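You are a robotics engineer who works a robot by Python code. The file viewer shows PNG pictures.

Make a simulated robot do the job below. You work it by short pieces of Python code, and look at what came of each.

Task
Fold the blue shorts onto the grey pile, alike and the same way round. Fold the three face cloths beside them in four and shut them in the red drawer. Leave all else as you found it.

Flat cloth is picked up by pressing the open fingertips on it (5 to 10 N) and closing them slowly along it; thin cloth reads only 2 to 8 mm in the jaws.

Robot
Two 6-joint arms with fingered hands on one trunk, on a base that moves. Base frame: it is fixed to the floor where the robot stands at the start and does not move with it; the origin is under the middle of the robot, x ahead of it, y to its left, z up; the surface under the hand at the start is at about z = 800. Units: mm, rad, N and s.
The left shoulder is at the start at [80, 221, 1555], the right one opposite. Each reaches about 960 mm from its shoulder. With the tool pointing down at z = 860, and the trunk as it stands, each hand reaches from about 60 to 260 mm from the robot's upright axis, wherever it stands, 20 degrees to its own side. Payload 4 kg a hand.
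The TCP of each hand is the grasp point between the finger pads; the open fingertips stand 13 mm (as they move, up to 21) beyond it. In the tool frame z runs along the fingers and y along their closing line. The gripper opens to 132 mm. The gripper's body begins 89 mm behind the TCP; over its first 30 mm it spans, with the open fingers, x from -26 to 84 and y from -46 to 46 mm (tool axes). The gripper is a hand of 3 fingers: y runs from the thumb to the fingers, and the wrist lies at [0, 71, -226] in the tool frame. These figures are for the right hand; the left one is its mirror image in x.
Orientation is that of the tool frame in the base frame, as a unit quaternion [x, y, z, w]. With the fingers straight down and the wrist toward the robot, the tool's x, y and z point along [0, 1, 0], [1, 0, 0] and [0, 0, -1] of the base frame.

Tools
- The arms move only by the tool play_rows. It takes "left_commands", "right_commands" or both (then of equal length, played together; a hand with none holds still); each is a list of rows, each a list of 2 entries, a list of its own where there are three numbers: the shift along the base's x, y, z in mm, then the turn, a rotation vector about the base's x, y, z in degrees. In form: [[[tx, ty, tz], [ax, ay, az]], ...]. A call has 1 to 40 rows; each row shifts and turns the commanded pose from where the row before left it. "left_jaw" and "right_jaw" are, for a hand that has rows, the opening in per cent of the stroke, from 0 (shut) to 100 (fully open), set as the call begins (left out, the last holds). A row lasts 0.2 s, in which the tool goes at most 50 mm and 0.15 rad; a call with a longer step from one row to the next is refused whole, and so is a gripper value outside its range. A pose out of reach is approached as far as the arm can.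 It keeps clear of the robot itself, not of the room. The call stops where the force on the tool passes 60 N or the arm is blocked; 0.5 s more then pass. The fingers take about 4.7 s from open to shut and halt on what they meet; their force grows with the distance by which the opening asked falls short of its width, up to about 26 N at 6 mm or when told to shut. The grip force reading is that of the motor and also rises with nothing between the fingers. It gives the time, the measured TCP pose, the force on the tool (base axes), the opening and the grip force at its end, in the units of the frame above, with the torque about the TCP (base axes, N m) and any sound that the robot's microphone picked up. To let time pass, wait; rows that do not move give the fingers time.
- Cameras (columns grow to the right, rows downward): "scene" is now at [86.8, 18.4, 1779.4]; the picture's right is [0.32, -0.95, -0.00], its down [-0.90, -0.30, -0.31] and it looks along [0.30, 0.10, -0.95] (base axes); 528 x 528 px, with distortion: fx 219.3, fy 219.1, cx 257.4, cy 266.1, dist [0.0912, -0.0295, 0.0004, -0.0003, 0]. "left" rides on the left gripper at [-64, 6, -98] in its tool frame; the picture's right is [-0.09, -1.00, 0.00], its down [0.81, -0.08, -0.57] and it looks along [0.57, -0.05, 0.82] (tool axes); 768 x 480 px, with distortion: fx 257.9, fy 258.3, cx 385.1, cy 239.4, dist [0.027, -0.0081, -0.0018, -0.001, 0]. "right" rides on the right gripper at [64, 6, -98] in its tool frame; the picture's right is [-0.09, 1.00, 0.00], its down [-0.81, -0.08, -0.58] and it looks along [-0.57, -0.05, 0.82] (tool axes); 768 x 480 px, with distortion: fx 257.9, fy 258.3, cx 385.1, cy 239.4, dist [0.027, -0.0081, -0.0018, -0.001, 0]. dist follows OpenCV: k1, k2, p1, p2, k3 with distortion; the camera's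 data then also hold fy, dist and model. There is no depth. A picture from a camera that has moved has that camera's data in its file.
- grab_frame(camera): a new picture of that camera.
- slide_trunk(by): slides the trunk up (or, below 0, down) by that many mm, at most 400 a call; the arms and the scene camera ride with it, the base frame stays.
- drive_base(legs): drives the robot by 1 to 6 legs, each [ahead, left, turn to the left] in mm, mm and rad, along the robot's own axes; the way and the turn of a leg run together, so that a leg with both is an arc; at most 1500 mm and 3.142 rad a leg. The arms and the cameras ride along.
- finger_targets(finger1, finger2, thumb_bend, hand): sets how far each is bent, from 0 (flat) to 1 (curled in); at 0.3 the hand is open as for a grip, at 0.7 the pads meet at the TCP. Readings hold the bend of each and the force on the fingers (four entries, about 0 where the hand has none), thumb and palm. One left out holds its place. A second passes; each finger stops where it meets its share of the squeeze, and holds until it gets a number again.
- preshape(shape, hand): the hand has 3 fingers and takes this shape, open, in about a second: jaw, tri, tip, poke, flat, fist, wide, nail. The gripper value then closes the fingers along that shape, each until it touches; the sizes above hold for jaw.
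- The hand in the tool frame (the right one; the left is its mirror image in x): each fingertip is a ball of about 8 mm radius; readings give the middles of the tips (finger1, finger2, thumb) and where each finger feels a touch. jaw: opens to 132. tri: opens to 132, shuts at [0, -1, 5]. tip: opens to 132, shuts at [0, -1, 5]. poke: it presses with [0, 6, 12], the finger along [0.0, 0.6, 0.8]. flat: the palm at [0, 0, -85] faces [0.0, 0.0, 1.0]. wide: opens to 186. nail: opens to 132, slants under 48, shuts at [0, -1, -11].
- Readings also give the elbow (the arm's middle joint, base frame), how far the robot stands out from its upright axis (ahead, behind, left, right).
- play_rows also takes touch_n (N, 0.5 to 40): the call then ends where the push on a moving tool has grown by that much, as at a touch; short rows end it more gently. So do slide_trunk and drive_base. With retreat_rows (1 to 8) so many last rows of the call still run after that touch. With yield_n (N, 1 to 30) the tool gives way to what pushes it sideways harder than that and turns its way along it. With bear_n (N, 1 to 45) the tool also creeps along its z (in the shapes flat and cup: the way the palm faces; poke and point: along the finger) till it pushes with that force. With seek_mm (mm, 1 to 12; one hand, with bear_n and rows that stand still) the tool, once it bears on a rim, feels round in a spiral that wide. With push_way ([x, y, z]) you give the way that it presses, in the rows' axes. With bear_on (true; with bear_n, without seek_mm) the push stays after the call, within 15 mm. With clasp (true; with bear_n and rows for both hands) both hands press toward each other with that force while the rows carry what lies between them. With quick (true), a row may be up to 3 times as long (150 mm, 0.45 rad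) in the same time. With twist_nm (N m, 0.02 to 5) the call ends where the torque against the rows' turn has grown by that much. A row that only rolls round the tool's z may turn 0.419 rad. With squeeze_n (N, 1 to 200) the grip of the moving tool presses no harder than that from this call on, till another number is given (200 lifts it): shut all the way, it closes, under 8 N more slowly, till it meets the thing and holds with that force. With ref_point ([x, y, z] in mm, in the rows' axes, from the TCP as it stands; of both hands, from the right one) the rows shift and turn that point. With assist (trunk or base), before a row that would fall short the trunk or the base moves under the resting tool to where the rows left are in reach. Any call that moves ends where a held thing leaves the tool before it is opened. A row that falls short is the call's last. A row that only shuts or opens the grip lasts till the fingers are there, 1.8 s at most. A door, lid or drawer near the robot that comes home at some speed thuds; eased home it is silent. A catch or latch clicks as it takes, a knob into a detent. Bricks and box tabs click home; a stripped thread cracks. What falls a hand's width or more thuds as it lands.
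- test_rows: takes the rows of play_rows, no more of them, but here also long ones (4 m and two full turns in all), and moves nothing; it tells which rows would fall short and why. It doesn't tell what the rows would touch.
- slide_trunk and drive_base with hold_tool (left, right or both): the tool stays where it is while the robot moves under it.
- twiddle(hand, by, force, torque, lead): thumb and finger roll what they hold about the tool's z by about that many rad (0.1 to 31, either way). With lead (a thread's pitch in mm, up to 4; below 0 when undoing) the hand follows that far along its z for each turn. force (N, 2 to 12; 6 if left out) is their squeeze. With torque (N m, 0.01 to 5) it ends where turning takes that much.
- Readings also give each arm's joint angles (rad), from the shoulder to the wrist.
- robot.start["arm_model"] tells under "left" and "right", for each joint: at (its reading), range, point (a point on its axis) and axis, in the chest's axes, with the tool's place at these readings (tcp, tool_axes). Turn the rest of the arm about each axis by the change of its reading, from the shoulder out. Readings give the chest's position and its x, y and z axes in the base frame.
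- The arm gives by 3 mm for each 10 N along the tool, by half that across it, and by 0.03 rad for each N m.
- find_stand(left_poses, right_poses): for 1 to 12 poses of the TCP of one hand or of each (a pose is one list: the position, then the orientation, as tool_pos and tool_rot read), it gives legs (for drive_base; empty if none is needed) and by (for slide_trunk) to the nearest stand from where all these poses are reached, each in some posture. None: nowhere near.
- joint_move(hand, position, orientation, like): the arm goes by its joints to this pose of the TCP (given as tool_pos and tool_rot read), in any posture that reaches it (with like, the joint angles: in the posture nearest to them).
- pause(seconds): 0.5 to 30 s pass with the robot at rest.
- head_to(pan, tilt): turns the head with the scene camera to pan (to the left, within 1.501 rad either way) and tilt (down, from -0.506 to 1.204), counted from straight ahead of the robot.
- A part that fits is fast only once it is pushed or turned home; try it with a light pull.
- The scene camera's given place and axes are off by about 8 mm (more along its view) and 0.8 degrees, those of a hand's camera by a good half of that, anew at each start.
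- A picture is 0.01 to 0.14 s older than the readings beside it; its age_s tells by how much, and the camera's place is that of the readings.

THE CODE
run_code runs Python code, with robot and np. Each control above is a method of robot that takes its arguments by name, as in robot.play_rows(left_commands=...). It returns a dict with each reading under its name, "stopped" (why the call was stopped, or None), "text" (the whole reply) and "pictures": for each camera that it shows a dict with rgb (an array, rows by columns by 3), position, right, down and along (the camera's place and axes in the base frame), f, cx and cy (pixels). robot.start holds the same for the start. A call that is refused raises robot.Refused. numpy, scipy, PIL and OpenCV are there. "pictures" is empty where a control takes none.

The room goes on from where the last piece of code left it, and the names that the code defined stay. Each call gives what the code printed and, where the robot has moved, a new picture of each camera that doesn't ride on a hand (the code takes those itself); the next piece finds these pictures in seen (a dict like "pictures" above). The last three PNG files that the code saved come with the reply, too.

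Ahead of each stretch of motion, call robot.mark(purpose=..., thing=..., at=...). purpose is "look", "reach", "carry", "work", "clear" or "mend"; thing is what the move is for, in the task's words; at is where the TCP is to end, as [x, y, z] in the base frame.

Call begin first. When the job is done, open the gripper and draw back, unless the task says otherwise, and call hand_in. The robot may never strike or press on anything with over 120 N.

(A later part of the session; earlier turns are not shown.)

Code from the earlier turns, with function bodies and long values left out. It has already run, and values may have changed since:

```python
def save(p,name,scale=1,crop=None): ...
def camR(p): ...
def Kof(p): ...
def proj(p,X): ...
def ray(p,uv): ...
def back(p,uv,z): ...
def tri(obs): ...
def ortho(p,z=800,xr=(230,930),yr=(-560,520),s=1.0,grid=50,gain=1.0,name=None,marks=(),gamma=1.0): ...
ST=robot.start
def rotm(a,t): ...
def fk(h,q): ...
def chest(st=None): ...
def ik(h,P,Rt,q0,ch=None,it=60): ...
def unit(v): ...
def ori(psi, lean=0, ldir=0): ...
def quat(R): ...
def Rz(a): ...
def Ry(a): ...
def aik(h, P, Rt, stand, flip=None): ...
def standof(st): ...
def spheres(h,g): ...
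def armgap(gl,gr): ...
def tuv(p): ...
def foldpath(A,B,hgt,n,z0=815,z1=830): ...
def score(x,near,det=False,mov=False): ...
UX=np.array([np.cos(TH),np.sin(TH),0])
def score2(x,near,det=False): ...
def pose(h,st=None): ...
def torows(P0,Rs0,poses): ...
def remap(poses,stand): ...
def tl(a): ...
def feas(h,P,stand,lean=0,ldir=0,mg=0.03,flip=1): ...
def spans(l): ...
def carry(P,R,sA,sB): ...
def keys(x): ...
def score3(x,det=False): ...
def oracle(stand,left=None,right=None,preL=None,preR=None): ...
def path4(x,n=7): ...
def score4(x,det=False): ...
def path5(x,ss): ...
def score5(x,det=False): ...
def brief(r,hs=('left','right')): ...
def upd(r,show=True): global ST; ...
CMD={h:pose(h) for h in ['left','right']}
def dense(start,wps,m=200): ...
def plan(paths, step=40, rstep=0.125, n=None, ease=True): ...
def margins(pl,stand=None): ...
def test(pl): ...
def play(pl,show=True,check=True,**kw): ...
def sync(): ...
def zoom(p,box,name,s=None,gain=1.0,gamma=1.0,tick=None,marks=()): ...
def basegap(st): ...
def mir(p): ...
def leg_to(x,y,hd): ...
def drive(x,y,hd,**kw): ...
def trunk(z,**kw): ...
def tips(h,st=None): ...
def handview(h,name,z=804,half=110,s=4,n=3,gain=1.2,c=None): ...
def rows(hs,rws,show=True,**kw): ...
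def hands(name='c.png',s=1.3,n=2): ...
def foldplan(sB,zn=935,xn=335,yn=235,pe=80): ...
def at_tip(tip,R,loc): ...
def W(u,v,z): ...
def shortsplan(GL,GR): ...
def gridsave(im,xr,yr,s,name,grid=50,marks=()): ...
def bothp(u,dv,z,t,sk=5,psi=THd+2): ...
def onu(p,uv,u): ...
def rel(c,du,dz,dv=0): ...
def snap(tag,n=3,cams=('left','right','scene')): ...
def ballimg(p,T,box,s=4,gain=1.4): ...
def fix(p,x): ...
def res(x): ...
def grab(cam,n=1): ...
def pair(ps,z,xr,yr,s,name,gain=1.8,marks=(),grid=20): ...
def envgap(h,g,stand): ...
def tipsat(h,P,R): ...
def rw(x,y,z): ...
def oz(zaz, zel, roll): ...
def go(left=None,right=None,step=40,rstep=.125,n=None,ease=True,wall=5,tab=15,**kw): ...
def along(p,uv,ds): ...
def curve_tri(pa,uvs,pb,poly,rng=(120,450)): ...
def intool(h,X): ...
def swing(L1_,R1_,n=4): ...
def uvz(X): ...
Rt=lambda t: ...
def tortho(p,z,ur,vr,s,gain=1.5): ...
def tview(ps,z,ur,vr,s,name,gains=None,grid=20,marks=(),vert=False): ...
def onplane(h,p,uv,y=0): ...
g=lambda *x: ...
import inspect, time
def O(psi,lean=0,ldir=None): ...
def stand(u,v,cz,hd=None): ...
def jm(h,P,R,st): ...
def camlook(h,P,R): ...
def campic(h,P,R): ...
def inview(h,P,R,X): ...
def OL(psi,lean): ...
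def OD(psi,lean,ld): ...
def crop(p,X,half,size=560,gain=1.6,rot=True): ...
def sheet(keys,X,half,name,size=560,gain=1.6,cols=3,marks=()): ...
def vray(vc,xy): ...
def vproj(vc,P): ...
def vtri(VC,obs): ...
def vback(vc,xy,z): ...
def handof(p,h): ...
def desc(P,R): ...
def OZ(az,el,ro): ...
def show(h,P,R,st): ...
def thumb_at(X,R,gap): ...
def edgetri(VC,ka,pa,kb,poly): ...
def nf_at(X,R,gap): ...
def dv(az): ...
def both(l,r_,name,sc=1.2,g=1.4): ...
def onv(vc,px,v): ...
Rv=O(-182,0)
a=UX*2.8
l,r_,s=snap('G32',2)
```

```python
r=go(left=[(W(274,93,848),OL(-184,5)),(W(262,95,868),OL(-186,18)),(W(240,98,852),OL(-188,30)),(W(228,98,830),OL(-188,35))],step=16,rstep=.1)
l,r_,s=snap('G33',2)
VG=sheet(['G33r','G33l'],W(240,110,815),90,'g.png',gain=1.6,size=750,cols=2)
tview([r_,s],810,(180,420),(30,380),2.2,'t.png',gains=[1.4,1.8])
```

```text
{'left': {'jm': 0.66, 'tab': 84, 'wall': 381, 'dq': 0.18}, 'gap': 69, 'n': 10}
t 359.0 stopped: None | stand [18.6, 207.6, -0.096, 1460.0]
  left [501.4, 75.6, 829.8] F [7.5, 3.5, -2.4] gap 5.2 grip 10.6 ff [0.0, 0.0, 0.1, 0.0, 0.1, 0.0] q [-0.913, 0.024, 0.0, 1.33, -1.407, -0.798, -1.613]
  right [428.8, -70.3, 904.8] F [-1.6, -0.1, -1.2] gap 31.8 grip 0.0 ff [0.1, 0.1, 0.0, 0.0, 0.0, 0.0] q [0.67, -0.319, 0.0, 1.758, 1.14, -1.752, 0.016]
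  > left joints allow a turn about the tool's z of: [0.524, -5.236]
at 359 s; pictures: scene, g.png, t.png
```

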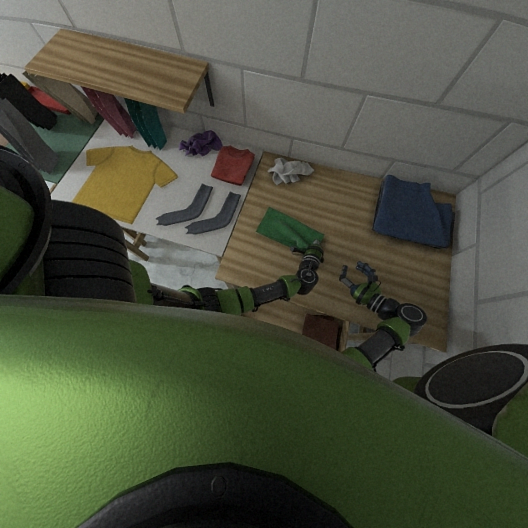

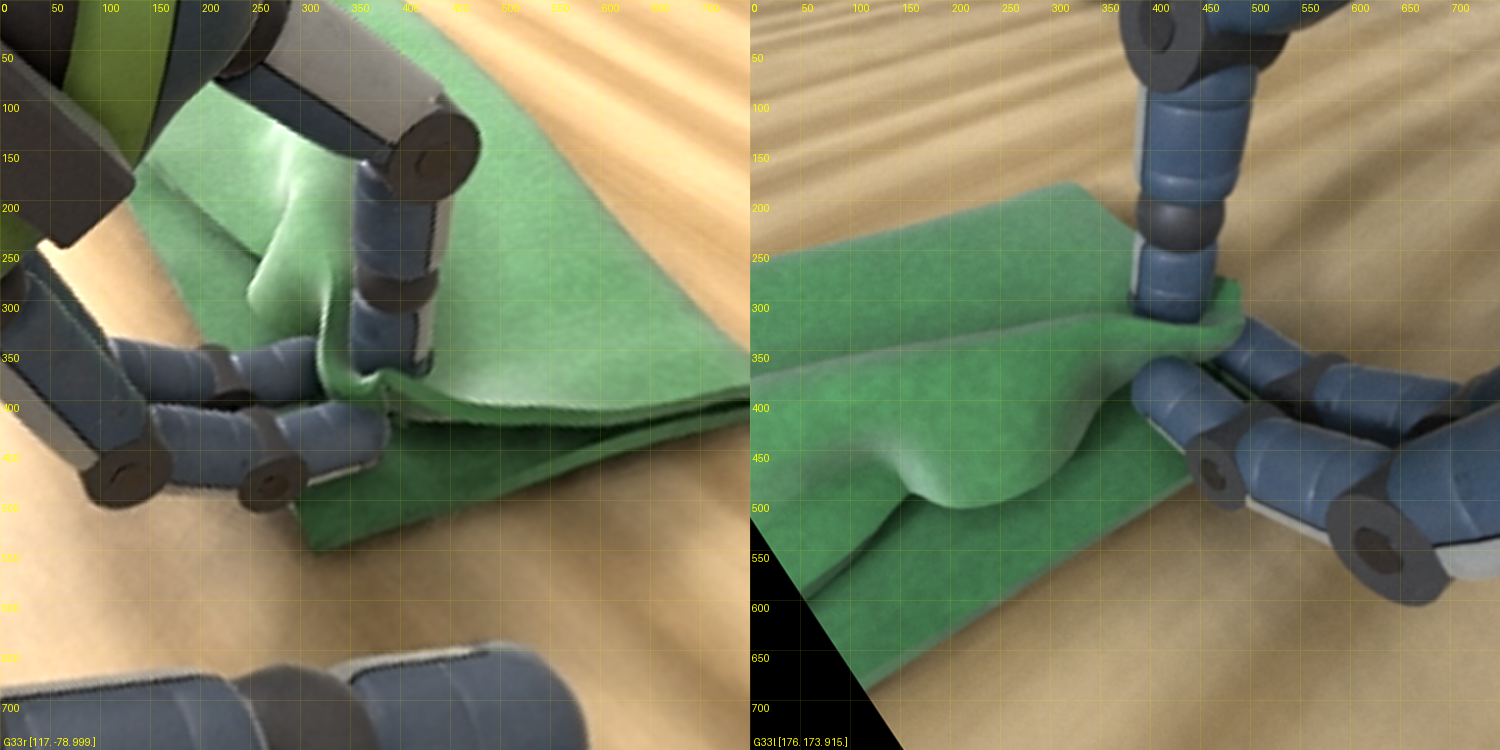

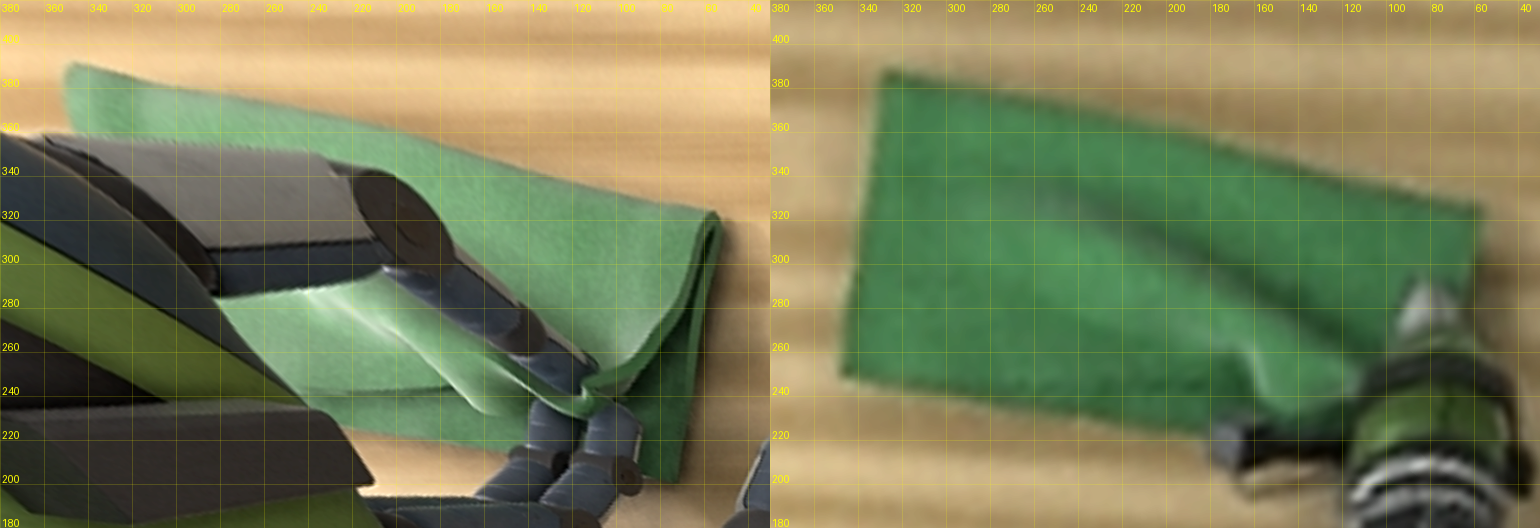

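```python
Rp=O(-100,0); Pp=W(298,82,826)
st=standof(ST); show('right',Pp,Rp,st); print(armgap(aik('right',Pp,Rp,st,1)[0][2],aik('left',*CMD['left'],st,1)[0][2]))
R_=[(W(235,-30,905),OZ(15,-48,92)),(W(295,25,885),OZ(0,-72,98)),(W(302,72,858),OZ(-10,-86,90)),(Pp,Rp)]
for p_ in R_: show('right',*p_,st)
pl=plan({'right':R_},step=30,rstep=.13);print(margins(pl));print(test(pl))
```

```text
right [298.  82. 826.] az0 el-90 roll100 jm 0.66 [-0.11  0.27  0.    1.24  0.69 -1.35  1.75] [103. 314. 124.]
-14.038043102837008
right [235. -30. 905.] az15 el-48 roll92 jm 0.48 [ 0.33 -0.19  0.    1.83  0.98 -1.53  0.75] [150. 268.  64.]
right [295.  25. 885.] az-0 el-72 roll98 jm 0.65 [ 0.02  0.06  0.    1.65  0.72 -1.36  1.55] [156. 352. 104.]
right [302.  72. 858.] az-10 el-86 roll90 jm 0.62 [-0.09  0.23  0.    1.4   0.67 -1.39  1.77] [135. 317. 119.]
right [298.  82. 826.] az0 el-90 roll100 jm 0.66 [-0.11  0.27  0.    1.24  0.69 -1.35  1.75] [103. 314. 124.]
{'right': {'jm': 0.3, 'tab': 103, 'wall': 216, 'dq': 0.2}, 'gap': -5, 'n': 13}
every row is in reach
at 359 s; pictures: scene
```

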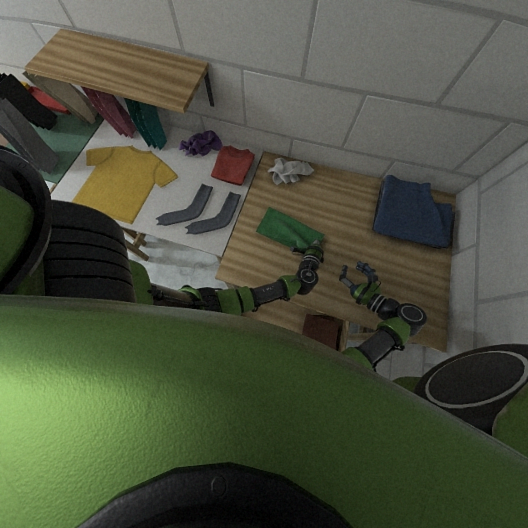

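```python
R_[-1]=(W(299,86,824),Rp)
robot.mark(purpose='mend',thing='green face cloth',at=R_[-1][0].tolist())
r=go(right=R_,step=30,rstep=.13,right_jaw=9)
r=rows(['right'],[[[0,0,-1.5],[0,0,0]],[[0,0,-1],[0,0,0]],[[0,0,0],[0,0,0]],[[0,0,0],[0,0,0]]],bear_n=7,bear_on=True)
print([uvz(t) for t in tips('right')])
l,r_,s=snap('G34',2)
VG=sheet(['G34r','G34l'],W(245,105,815),80,'g.png',gain=1.7,size=750,cols=2)
```

```text
{'right': {'jm': 0.3, 'tab': 101, 'wall': 217, 'dq': 0.2}, 'gap': -5, 'n': 13}
t 362.1 stopped: None | stand [20.1, 207.6, -0.096, 1460.0]
  left [501.4, 75.7, 829.8] F [7.1, 3.4, -2.7] gap 5.2 grip 11.6 ff [0.0, 0.0, 0.0, 0.0, 0.0, 0.0] q [-0.916, 0.023, 0.0, 1.333, -1.405, -0.801, -1.614]
  right [570.6, 57.3, 823.3] F [-0.9, -0.2, -3.4] gap 11.4 grip 0.0 ff [0.0, 0.0, 0.1, 0.1, 0.0, 0.1] q [-0.12, 0.269, 0.0, 1.243, 0.681, -1.339, 1.759]
  > right joints allow a turn about the tool's z of: [1.047, -5.061]
t 363.4 stopped: None | stand [17.7, 208.1, -0.096, 1460.0]
  left [501.3, 75.8, 829.9] F [7.8, 3.3, -2.7] gap 5.2 grip 11.2 ff [0.1, 0.1, 0.0, 0.1, 0.0, 0.0] q [-0.913, 0.026, 0.0, 1.328, -1.405, -0.798, -1.613]
  right [571.5, 57.2, 818.6] F [-5.3, -0.2, 10.2] gap 11.7 grip 0.2 ff [0.1, 0.1, 0.0, 0.1, 0.1, 0.0] q [-0.12, 0.279, 0.0, 1.211, 0.684, -1.325, 1.745]
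  > right joints allow a turn about the tool's z of: [1.047, -5.061]
[array([309.,  71., 814.]), array([285.,  75., 813.]), array([302., 101., 815.])]
at 363 s; pictures: scene, g.png
```

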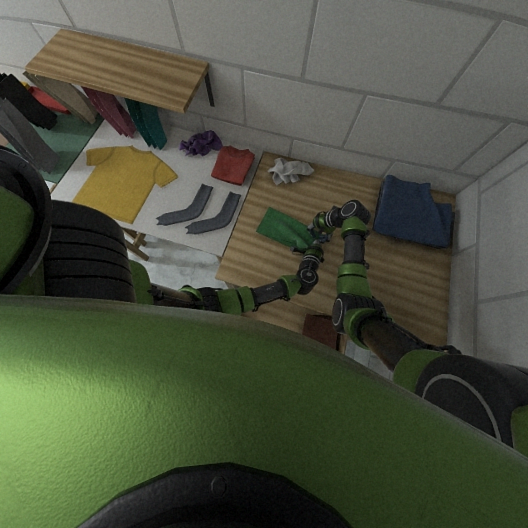

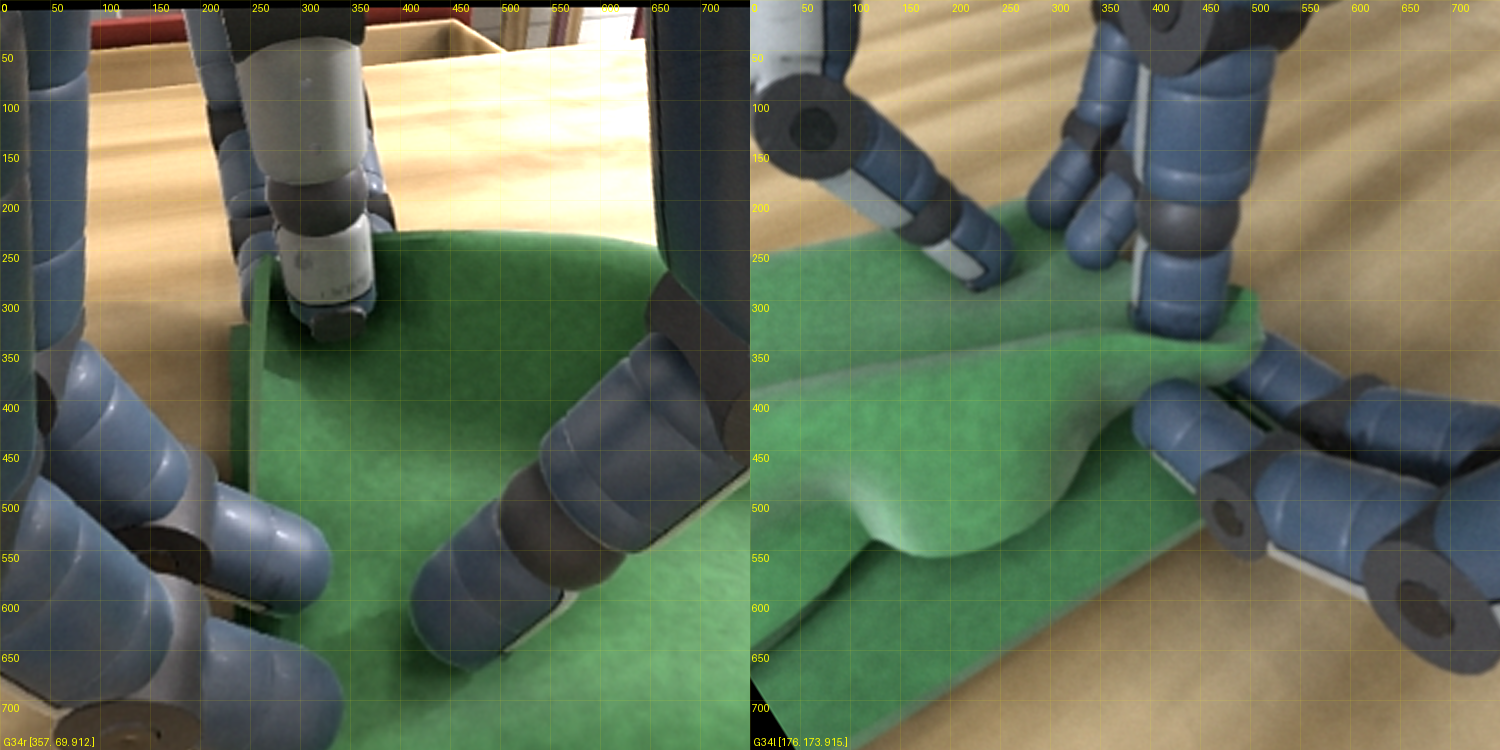

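```python
d=dv(171)*26
r=rows(['left'],[[[0,0,0],[0,0,0]]]*2+[[[d[0]/5,d[1]/5,-.4],[0,0,0]]]*5,squeeze_n=2)
l,r_,s=snap('G35',2)
print([uvz(t) for t in tips('left')])
VG=sheet(['G35r','G35l'],W(230,105,815),80,'g.png',gain=1.7,size=750,cols=2)
```

```text
t 365.5 stopped: stopped in row 7 (left hand): the held thing left the tool; the commanded pose is now the measured one | stand [18.1, 207.9, -0.096, 1460.0]
  left [475.9, 82.8, 828.4] F [7.4, 2.8, -2.6] gap 1.9 grip 0.1 ff [0.0, 0.0, 0.1, 0.1, 0.1, 0.0] q [-0.963, -0.026, 0.0, 1.382, -1.401, -0.848, -1.604]
  right [571.7, 57.3, 819.1] F [-2.6, -0.6, 5.3] gap 12.4 grip 0.0 ff [0.1, 0.0, 0.0, 0.1, 0.0, 0.1] q [-0.12, 0.278, 0.0, 1.215, 0.682, -1.325, 1.745]
  > left joints allow a turn about the tool's z of: [0.524, -1.047]
  > stopped in row 7 (left hand): the held thing left the tool; the commanded pose is now the measured one
[array([199., 116., 820.]), array([197.,  93., 818.]), array([212., 102., 831.])]
at 366 s; pictures: scene, g.png
```

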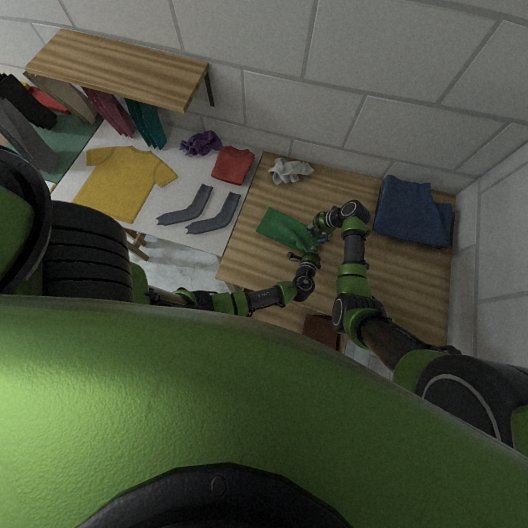

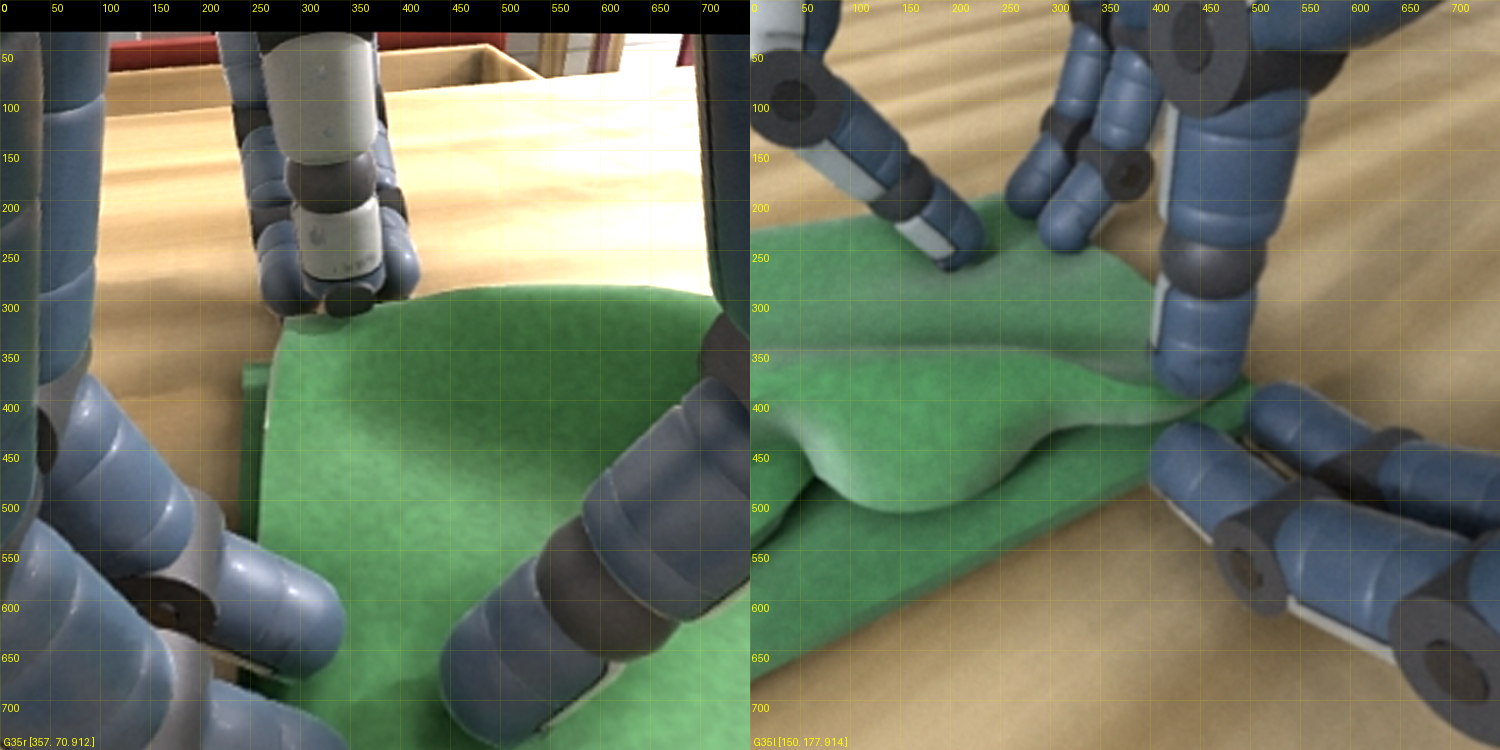

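```python
robot.mark(purpose='reach',thing='green face cloth',at=W(292,203,845).tolist())
R_=[(W(300,70,862),OZ(-10,-86,90)),(W(290,20,890),OZ(0,-72,98)),(W(235,-30,905),OZ(15,-48,92)),(W(170,-55,905),OZ(22,-26,85))]
L=[(W(196,115,858),OL(-182,30)),(W(215,160,875),OD(-155,20,0)),(W(262,195,870),OD(-125,8,0)),(W(292,203,848),O(-101,0))]
r=go(left=L,right=R_,step=32,rstep=.14,left_jaw=45,right_jaw=24,squeeze_n=200)
l,r_,s=snap('G36',3)
print([uvz(t) for t in tips('left')])
tview([l,r_,s],812,(180,420),(30,380),1.8,'t.png',gains=[1.8,1.4,1.8])
VG=sheet(['G36r','G36l'],W(240,120,815),90,'g.png',gain=1.6,size=800,cols=2)
```

```text
{'left': {'jm': 0.3, 'tab': 94, 'wall': 360, 'dq': 0.11}, 'right': {'jm': 0.26, 'tab': 110, 'wall': 210, 'dq': 0.21}, 'gap': 24, 'n': 15}
t 369.2 stopped: None | stand [19.6, 207.3, -0.096, 1460.0]
  left [575.6, 174.1, 847.9] F [5.3, 3.9, -0.5] gap 58.8 grip 0.1 ff [0.0, 0.1, 0.1, 0.0, 0.1, 0.1] q [-0.525, 0.452, 0.0, 1.038, -0.663, -1.719, -1.264]
  right [428.3, -71.1, 901.2] F [-1.6, 0.2, -1.0] gap 32.9 grip 0.1 ff [0.1, 0.0, 0.0, 0.0, 0.0, 0.0] q [0.674, -0.319, 0.0, 1.747, 1.136, -1.751, 0.007]
  > left joints allow a turn about the tool's z of: [1.571, -1.047]
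  > right joints allow a turn about the tool's z of: [1.396, -1.047]
[array([274., 169., 843.]), array([296., 163., 842.]), array([300., 241., 844.])]
at 369 s; pictures: scene, t.png, g.png
```

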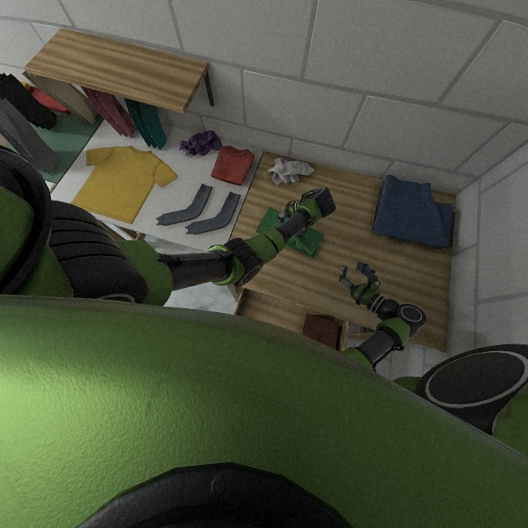

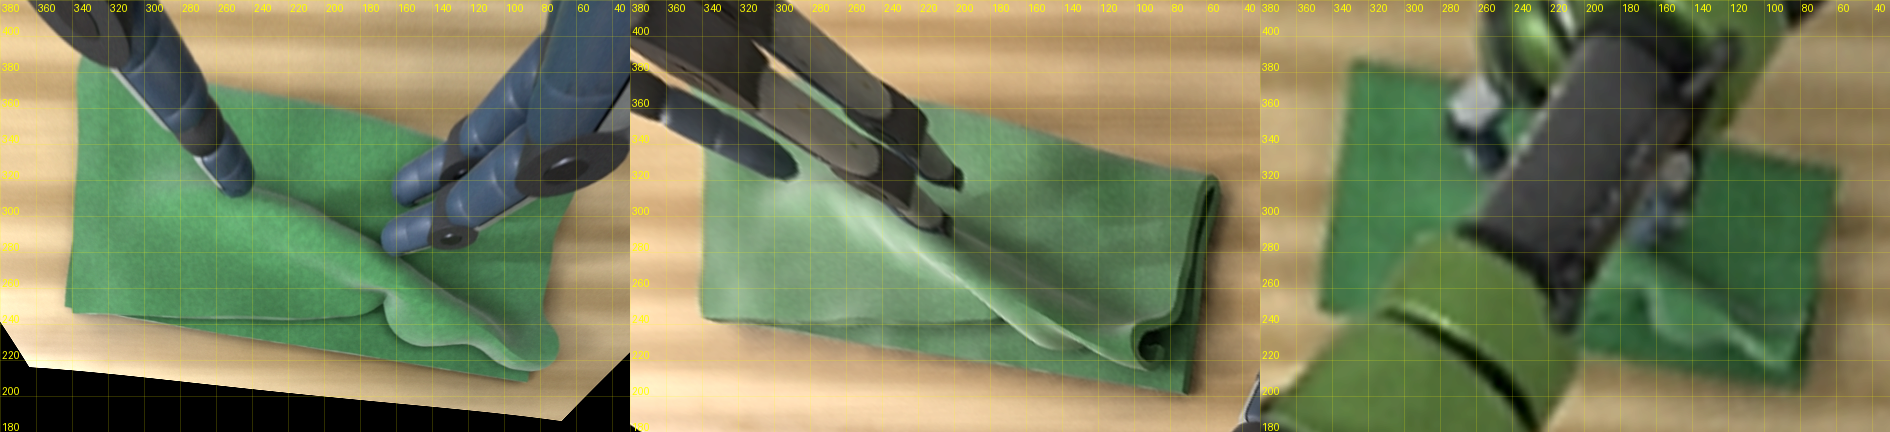

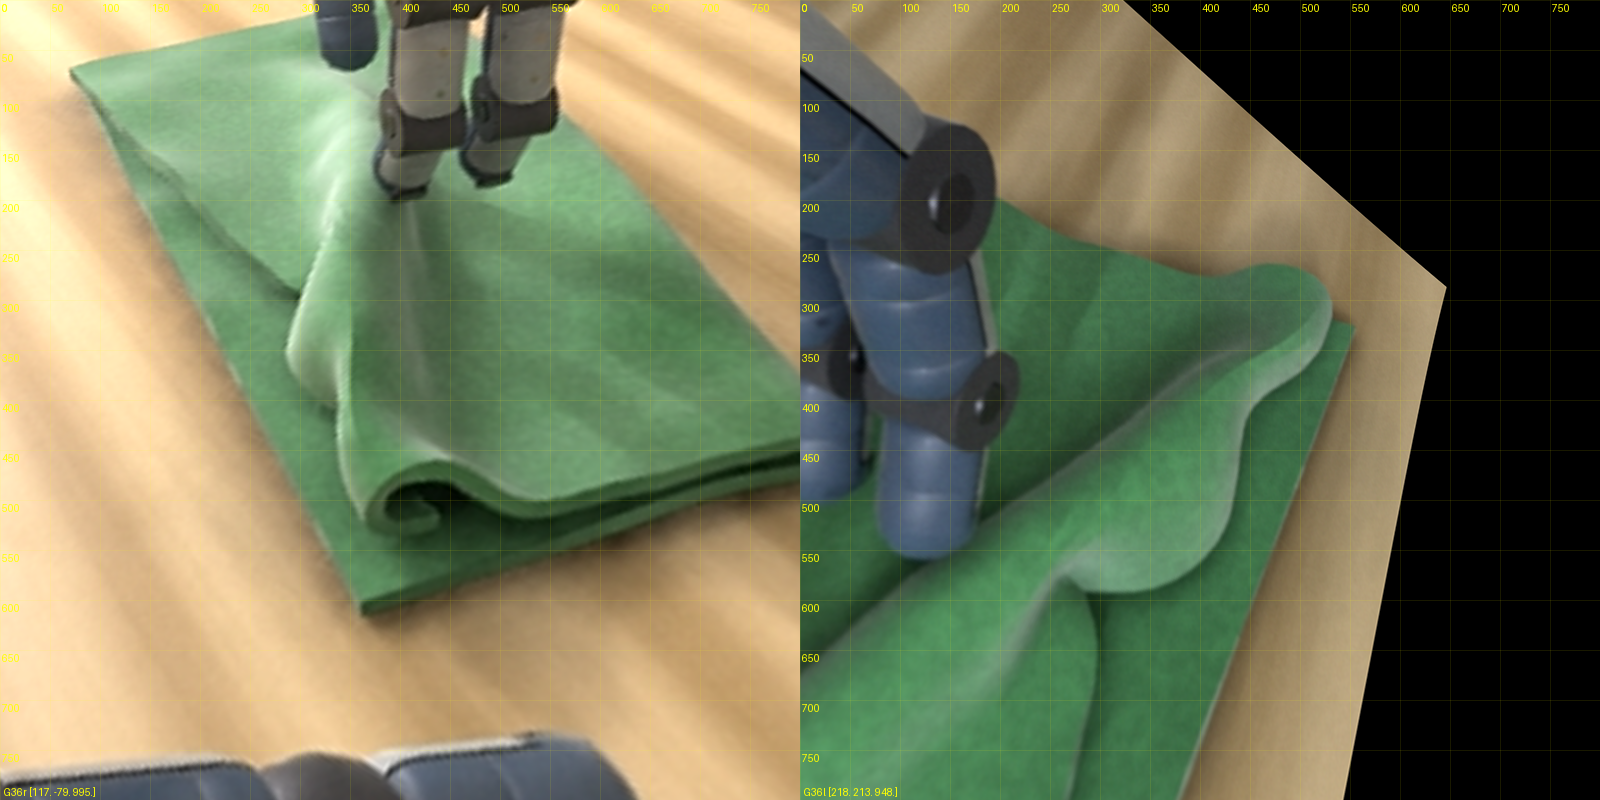

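```python
robot.mark(purpose='work',thing='green face cloth',at=W(297,203,819).tolist())
r=go(left=[(W(297,203,823),O(-101,1))],n=3)
r=rows(['left'],[[[0,0,-2],[0,0,0]],[[0,0,-1],[0,0,0]],[[0,0,0],[0,0,0]],[[0,0,0],[0,0,0]]],bear_n=9)
print([uvz(t) for t in tips('left')])
r=rows(['left'],[[[0,0,0],[0,0,0]]]*13,left_jaw=0,bear_n=9)
l,r_,s=snap('G37',2)
print([uvz(t) for t in tips('left')])
VG=sheet(['G37r','G37l'],W(280,195,815),110,'g.png',gain=1.6,size=800,cols=2)
```

```text
{'left': {'jm': 0.32, 'tab': 99, 'wall': 354, 'dq': 0.05}, 'gap': 181, 'n': 3}
t 370.3 stopped: None | stand [19.7, 207.3, -0.096, 1460.0]
  left [580.4, 173.3, 823.2] F [5.4, 3.4, -0.6] gap 58.8 grip 0.1 ff [0.0, 0.1, 0.0, 0.0, 0.0, 0.0] q [-0.513, 0.483, 0.0, 0.918, -0.641, -1.635, -1.216]
  right [428.5, -71.3, 901.1] F [-1.7, 0.4, -0.9] gap 32.9 grip 0.1 ff [0.0, 0.0, 0.0, 0.0, 0.0, 0.1] q [0.674, -0.318, 0.0, 1.749, 1.136, -1.751, 0.009]
  > left joints allow a turn about the tool's z of: [1.571, -1.745]
t 371.4 stopped: None | stand [17.9, 207.5, -0.096, 1460.1]
  left [580.8, 173.1, 818.8] F [3.0, 5.3, 10.6] gap 59.2 grip 0.0 ff [0.1, 0.1, 0.1, 0.0, 0.0, 0.0] q [-0.513, 0.496, 0.0, 0.885, -0.641, -1.614, -1.203]
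  right [428.2, -71.1, 900.9] F [-1.8, 0.3, -1.1] gap 32.9 grip 0.0 ff [0.0, 0.0, 0.0, 0.0, 0.0, 0.0] q [0.672, -0.316, 0.0, 1.744, 1.134, -1.749, 0.009]
  > left joints allow a turn about the tool's z of: [1.571, -1.047]
[array([279., 168., 815.]), array([302., 164., 814.]), array([306., 241., 814.])]
t 377.2 stopped: None | stand [18.4, 207.4, -0.096, 1460.0]
  left [581.8, 171.8, 818.5] F [5.6, 3.7, 9.4] gap 10.2 grip 26.1 ff [0.0, 0.0, 0.0, 0.1, 0.0, 0.0] q [-0.513, 0.496, 0.0, 0.883, -0.641, -1.611, -1.201]
  right [428.1, -71.2, 901.3] F [-1.9, 0.3, -1.1] gap 32.9 grip 0.0 ff [0.1, 0.0, 0.0, 0.0, 0.0, 0.1] q [0.672, -0.318, 0.0, 1.747, 1.136, -1.751, 0.009]
  > left joints allow a turn about the tool's z of: [1.571, -0.873]
[array([286., 198., 814.]), array([310., 193., 815.]), array([302., 217., 815.])]
at 377 s; pictures: scene, g.png
```

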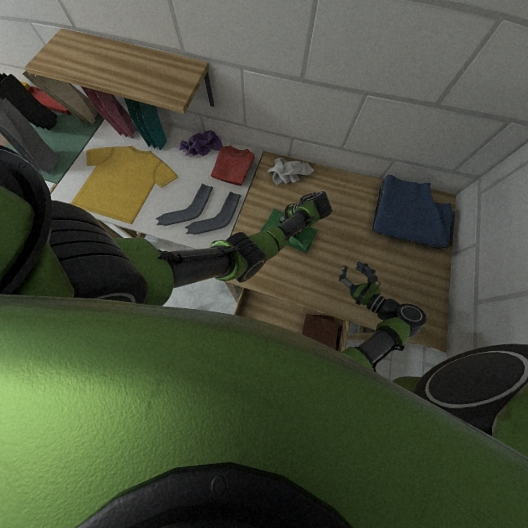

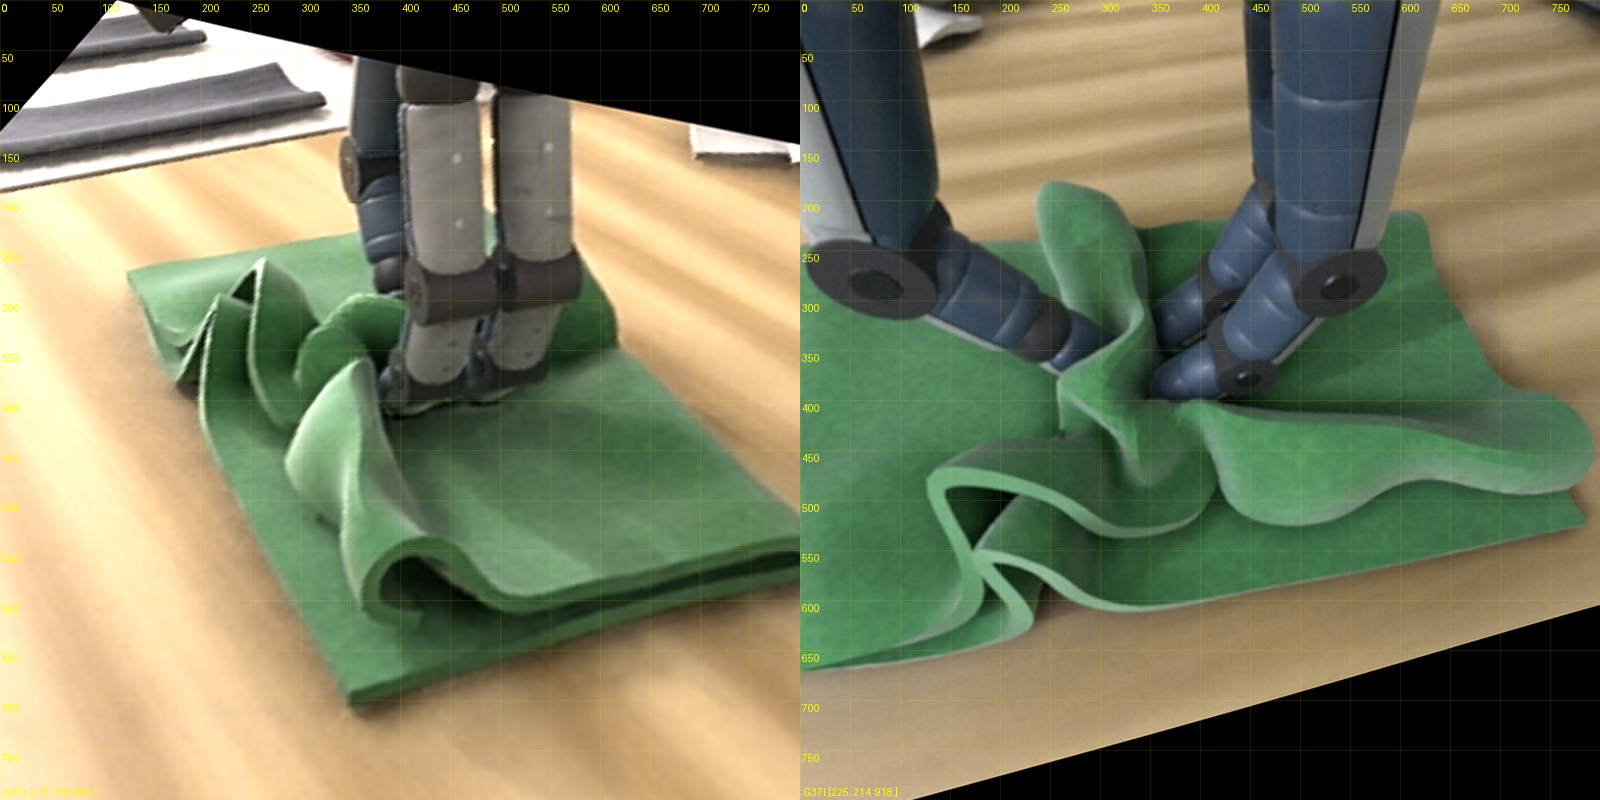

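```python
sync()
robot.mark(purpose='work',thing='green face cloth',at=W(325,112,955).tolist())
L=[(W(298,202,850),O(-101,0)),(W(302,196,905),OD(-106,5,-30)),(W(312,165,958),OD(-138,14,-20)),(W(328,112,955),OL(-180,20))]
r=go(left=L,step=24,rstep=.12,squeeze_n=10)
time.sleep(.5)
l,r_,s=snap('G38',2)
VG=sheet(['G38r','G38l','G38s'],W(325,112,890),115,'g.png',gain=1.7,size=640,cols=3)
```

```text
{'left': {'jm': 0.25, 'tab': 105, 'wall': 337, 'dq': 0.13}, 'gap': 157, 'n': 17}
t 381.1 stopped: None | stand [19.3, 207.2, -0.096, 1460.0]
  left [601.1, 81.4, 951.2] F [7.1, 4.3, -2.5] gap 8.2 grip 10.5 ff [0.0, 0.1, 0.0, 0.1, 0.0, 0.0] q [-0.665, 0.241, 0.0, 1.543, -0.707, -0.981, -2.318]
  right [428.5, -71.3, 901.0] F [-1.8, 0.2, -1.3] gap 32.9 grip 0.0 ff [0.0, 0.0, 0.0, 0.0, 0.1, 0.0] q [0.672, -0.318, 0.0, 1.747, 1.136, -1.751, 0.009]
  > left joints allow a turn about the tool's z of: [0.349, -1.92]
at 382 s; pictures: scene, g.png
```

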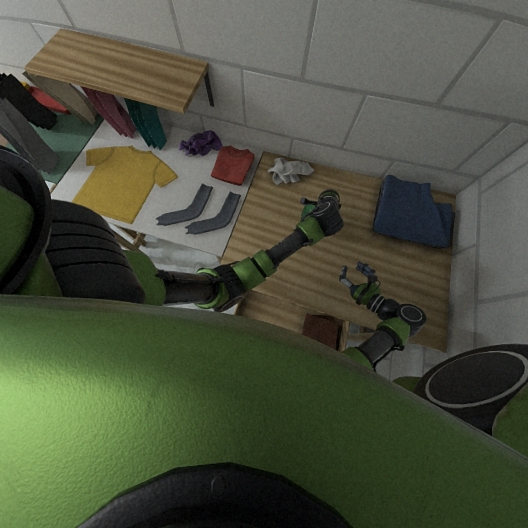

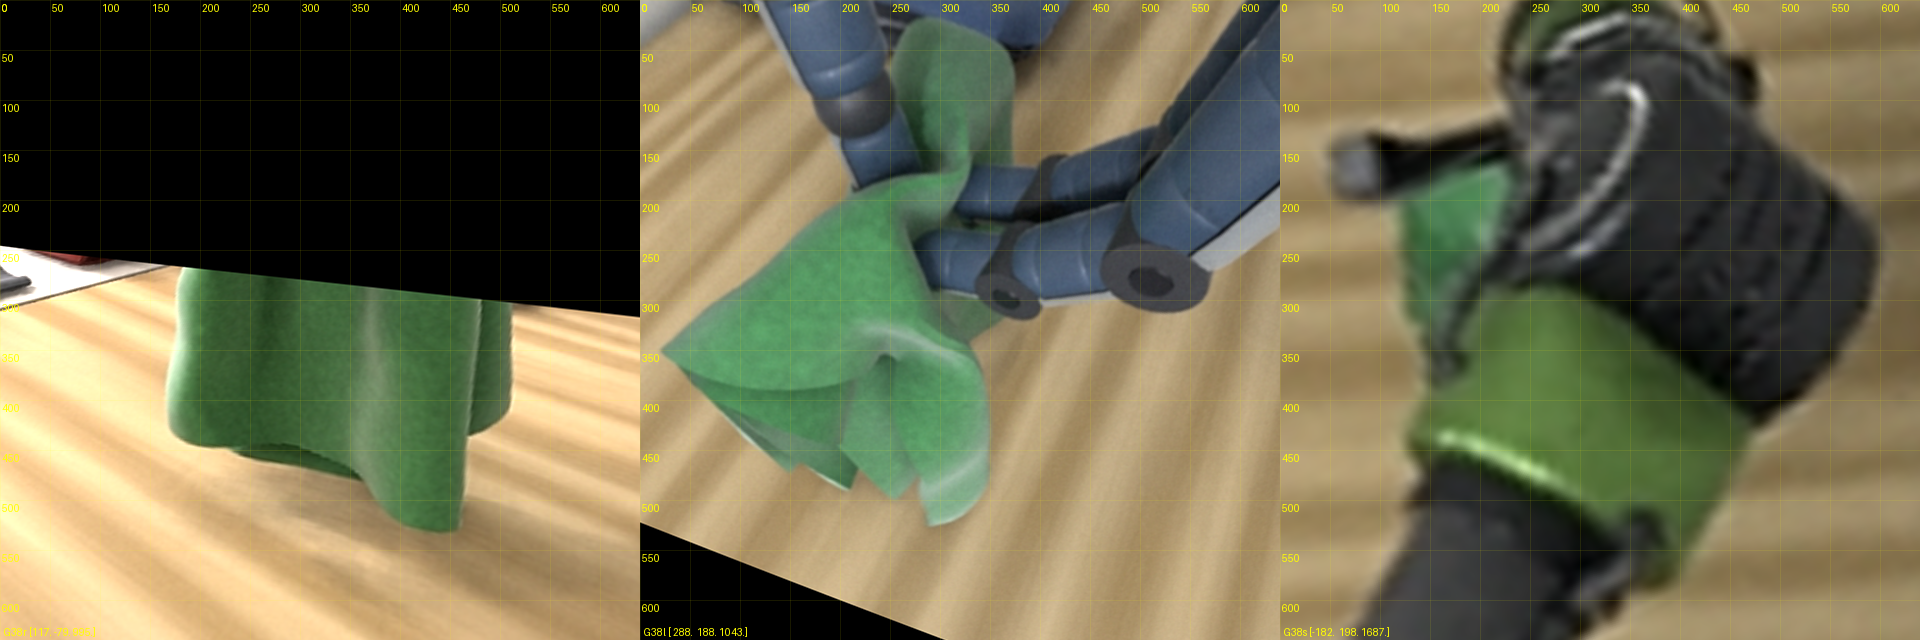

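```python
robot.mark(purpose='work',thing='green face cloth',at=W(140,112,842).tolist())
L=[(W(294,112,928),OL(-180,34)),(W(249,112,897),OL(-180,48)),(W(195,112,864),OL(-180,59)),(W(140,112,842),OL(-180,62))]
r=go(left=L,step=22,rstep=.1)
l,r_,s=snap('G39',3)
tview([r_,s],818,(80,320),(0,240),2.6,'t.png',gains=[1.4,1.7])
VG=sheet(['G39r','G39l'],W(205,115,820),110,'g.png',gain=1.7,size=800,cols=2)
```

```text
{'left': {'jm': 0.6, 'tab': 50, 'wall': 344, 'dq': 0.2}, 'gap': 81, 'n': 13}
t 385.4 stopped: None | stand [18.3, 207.6, -0.096, 1460.0]
  left [413.6, 100.1, 838.2] F [6.6, 2.1, -3.5] gap 7.8 grip 10.2 ff [0.0, 0.1, 0.1, 0.1, 0.0, 0.0] q [-1.264, -0.033, 0.0, 1.089, -1.904, -1.419, -0.993]
  right [428.3, -71.1, 901.1] F [-1.9, 0.2, -1.2] gap 32.9 grip 0.1 ff [0.0, 0.0, 0.0, 0.0, 0.0, 0.0] q [0.672, -0.316, 0.0, 1.745, 1.136, -1.749, 0.01]
  > left joints allow a turn about the tool's z of: [1.396, -4.363]
at 385 s; pictures: scene, t.png, g.png
```

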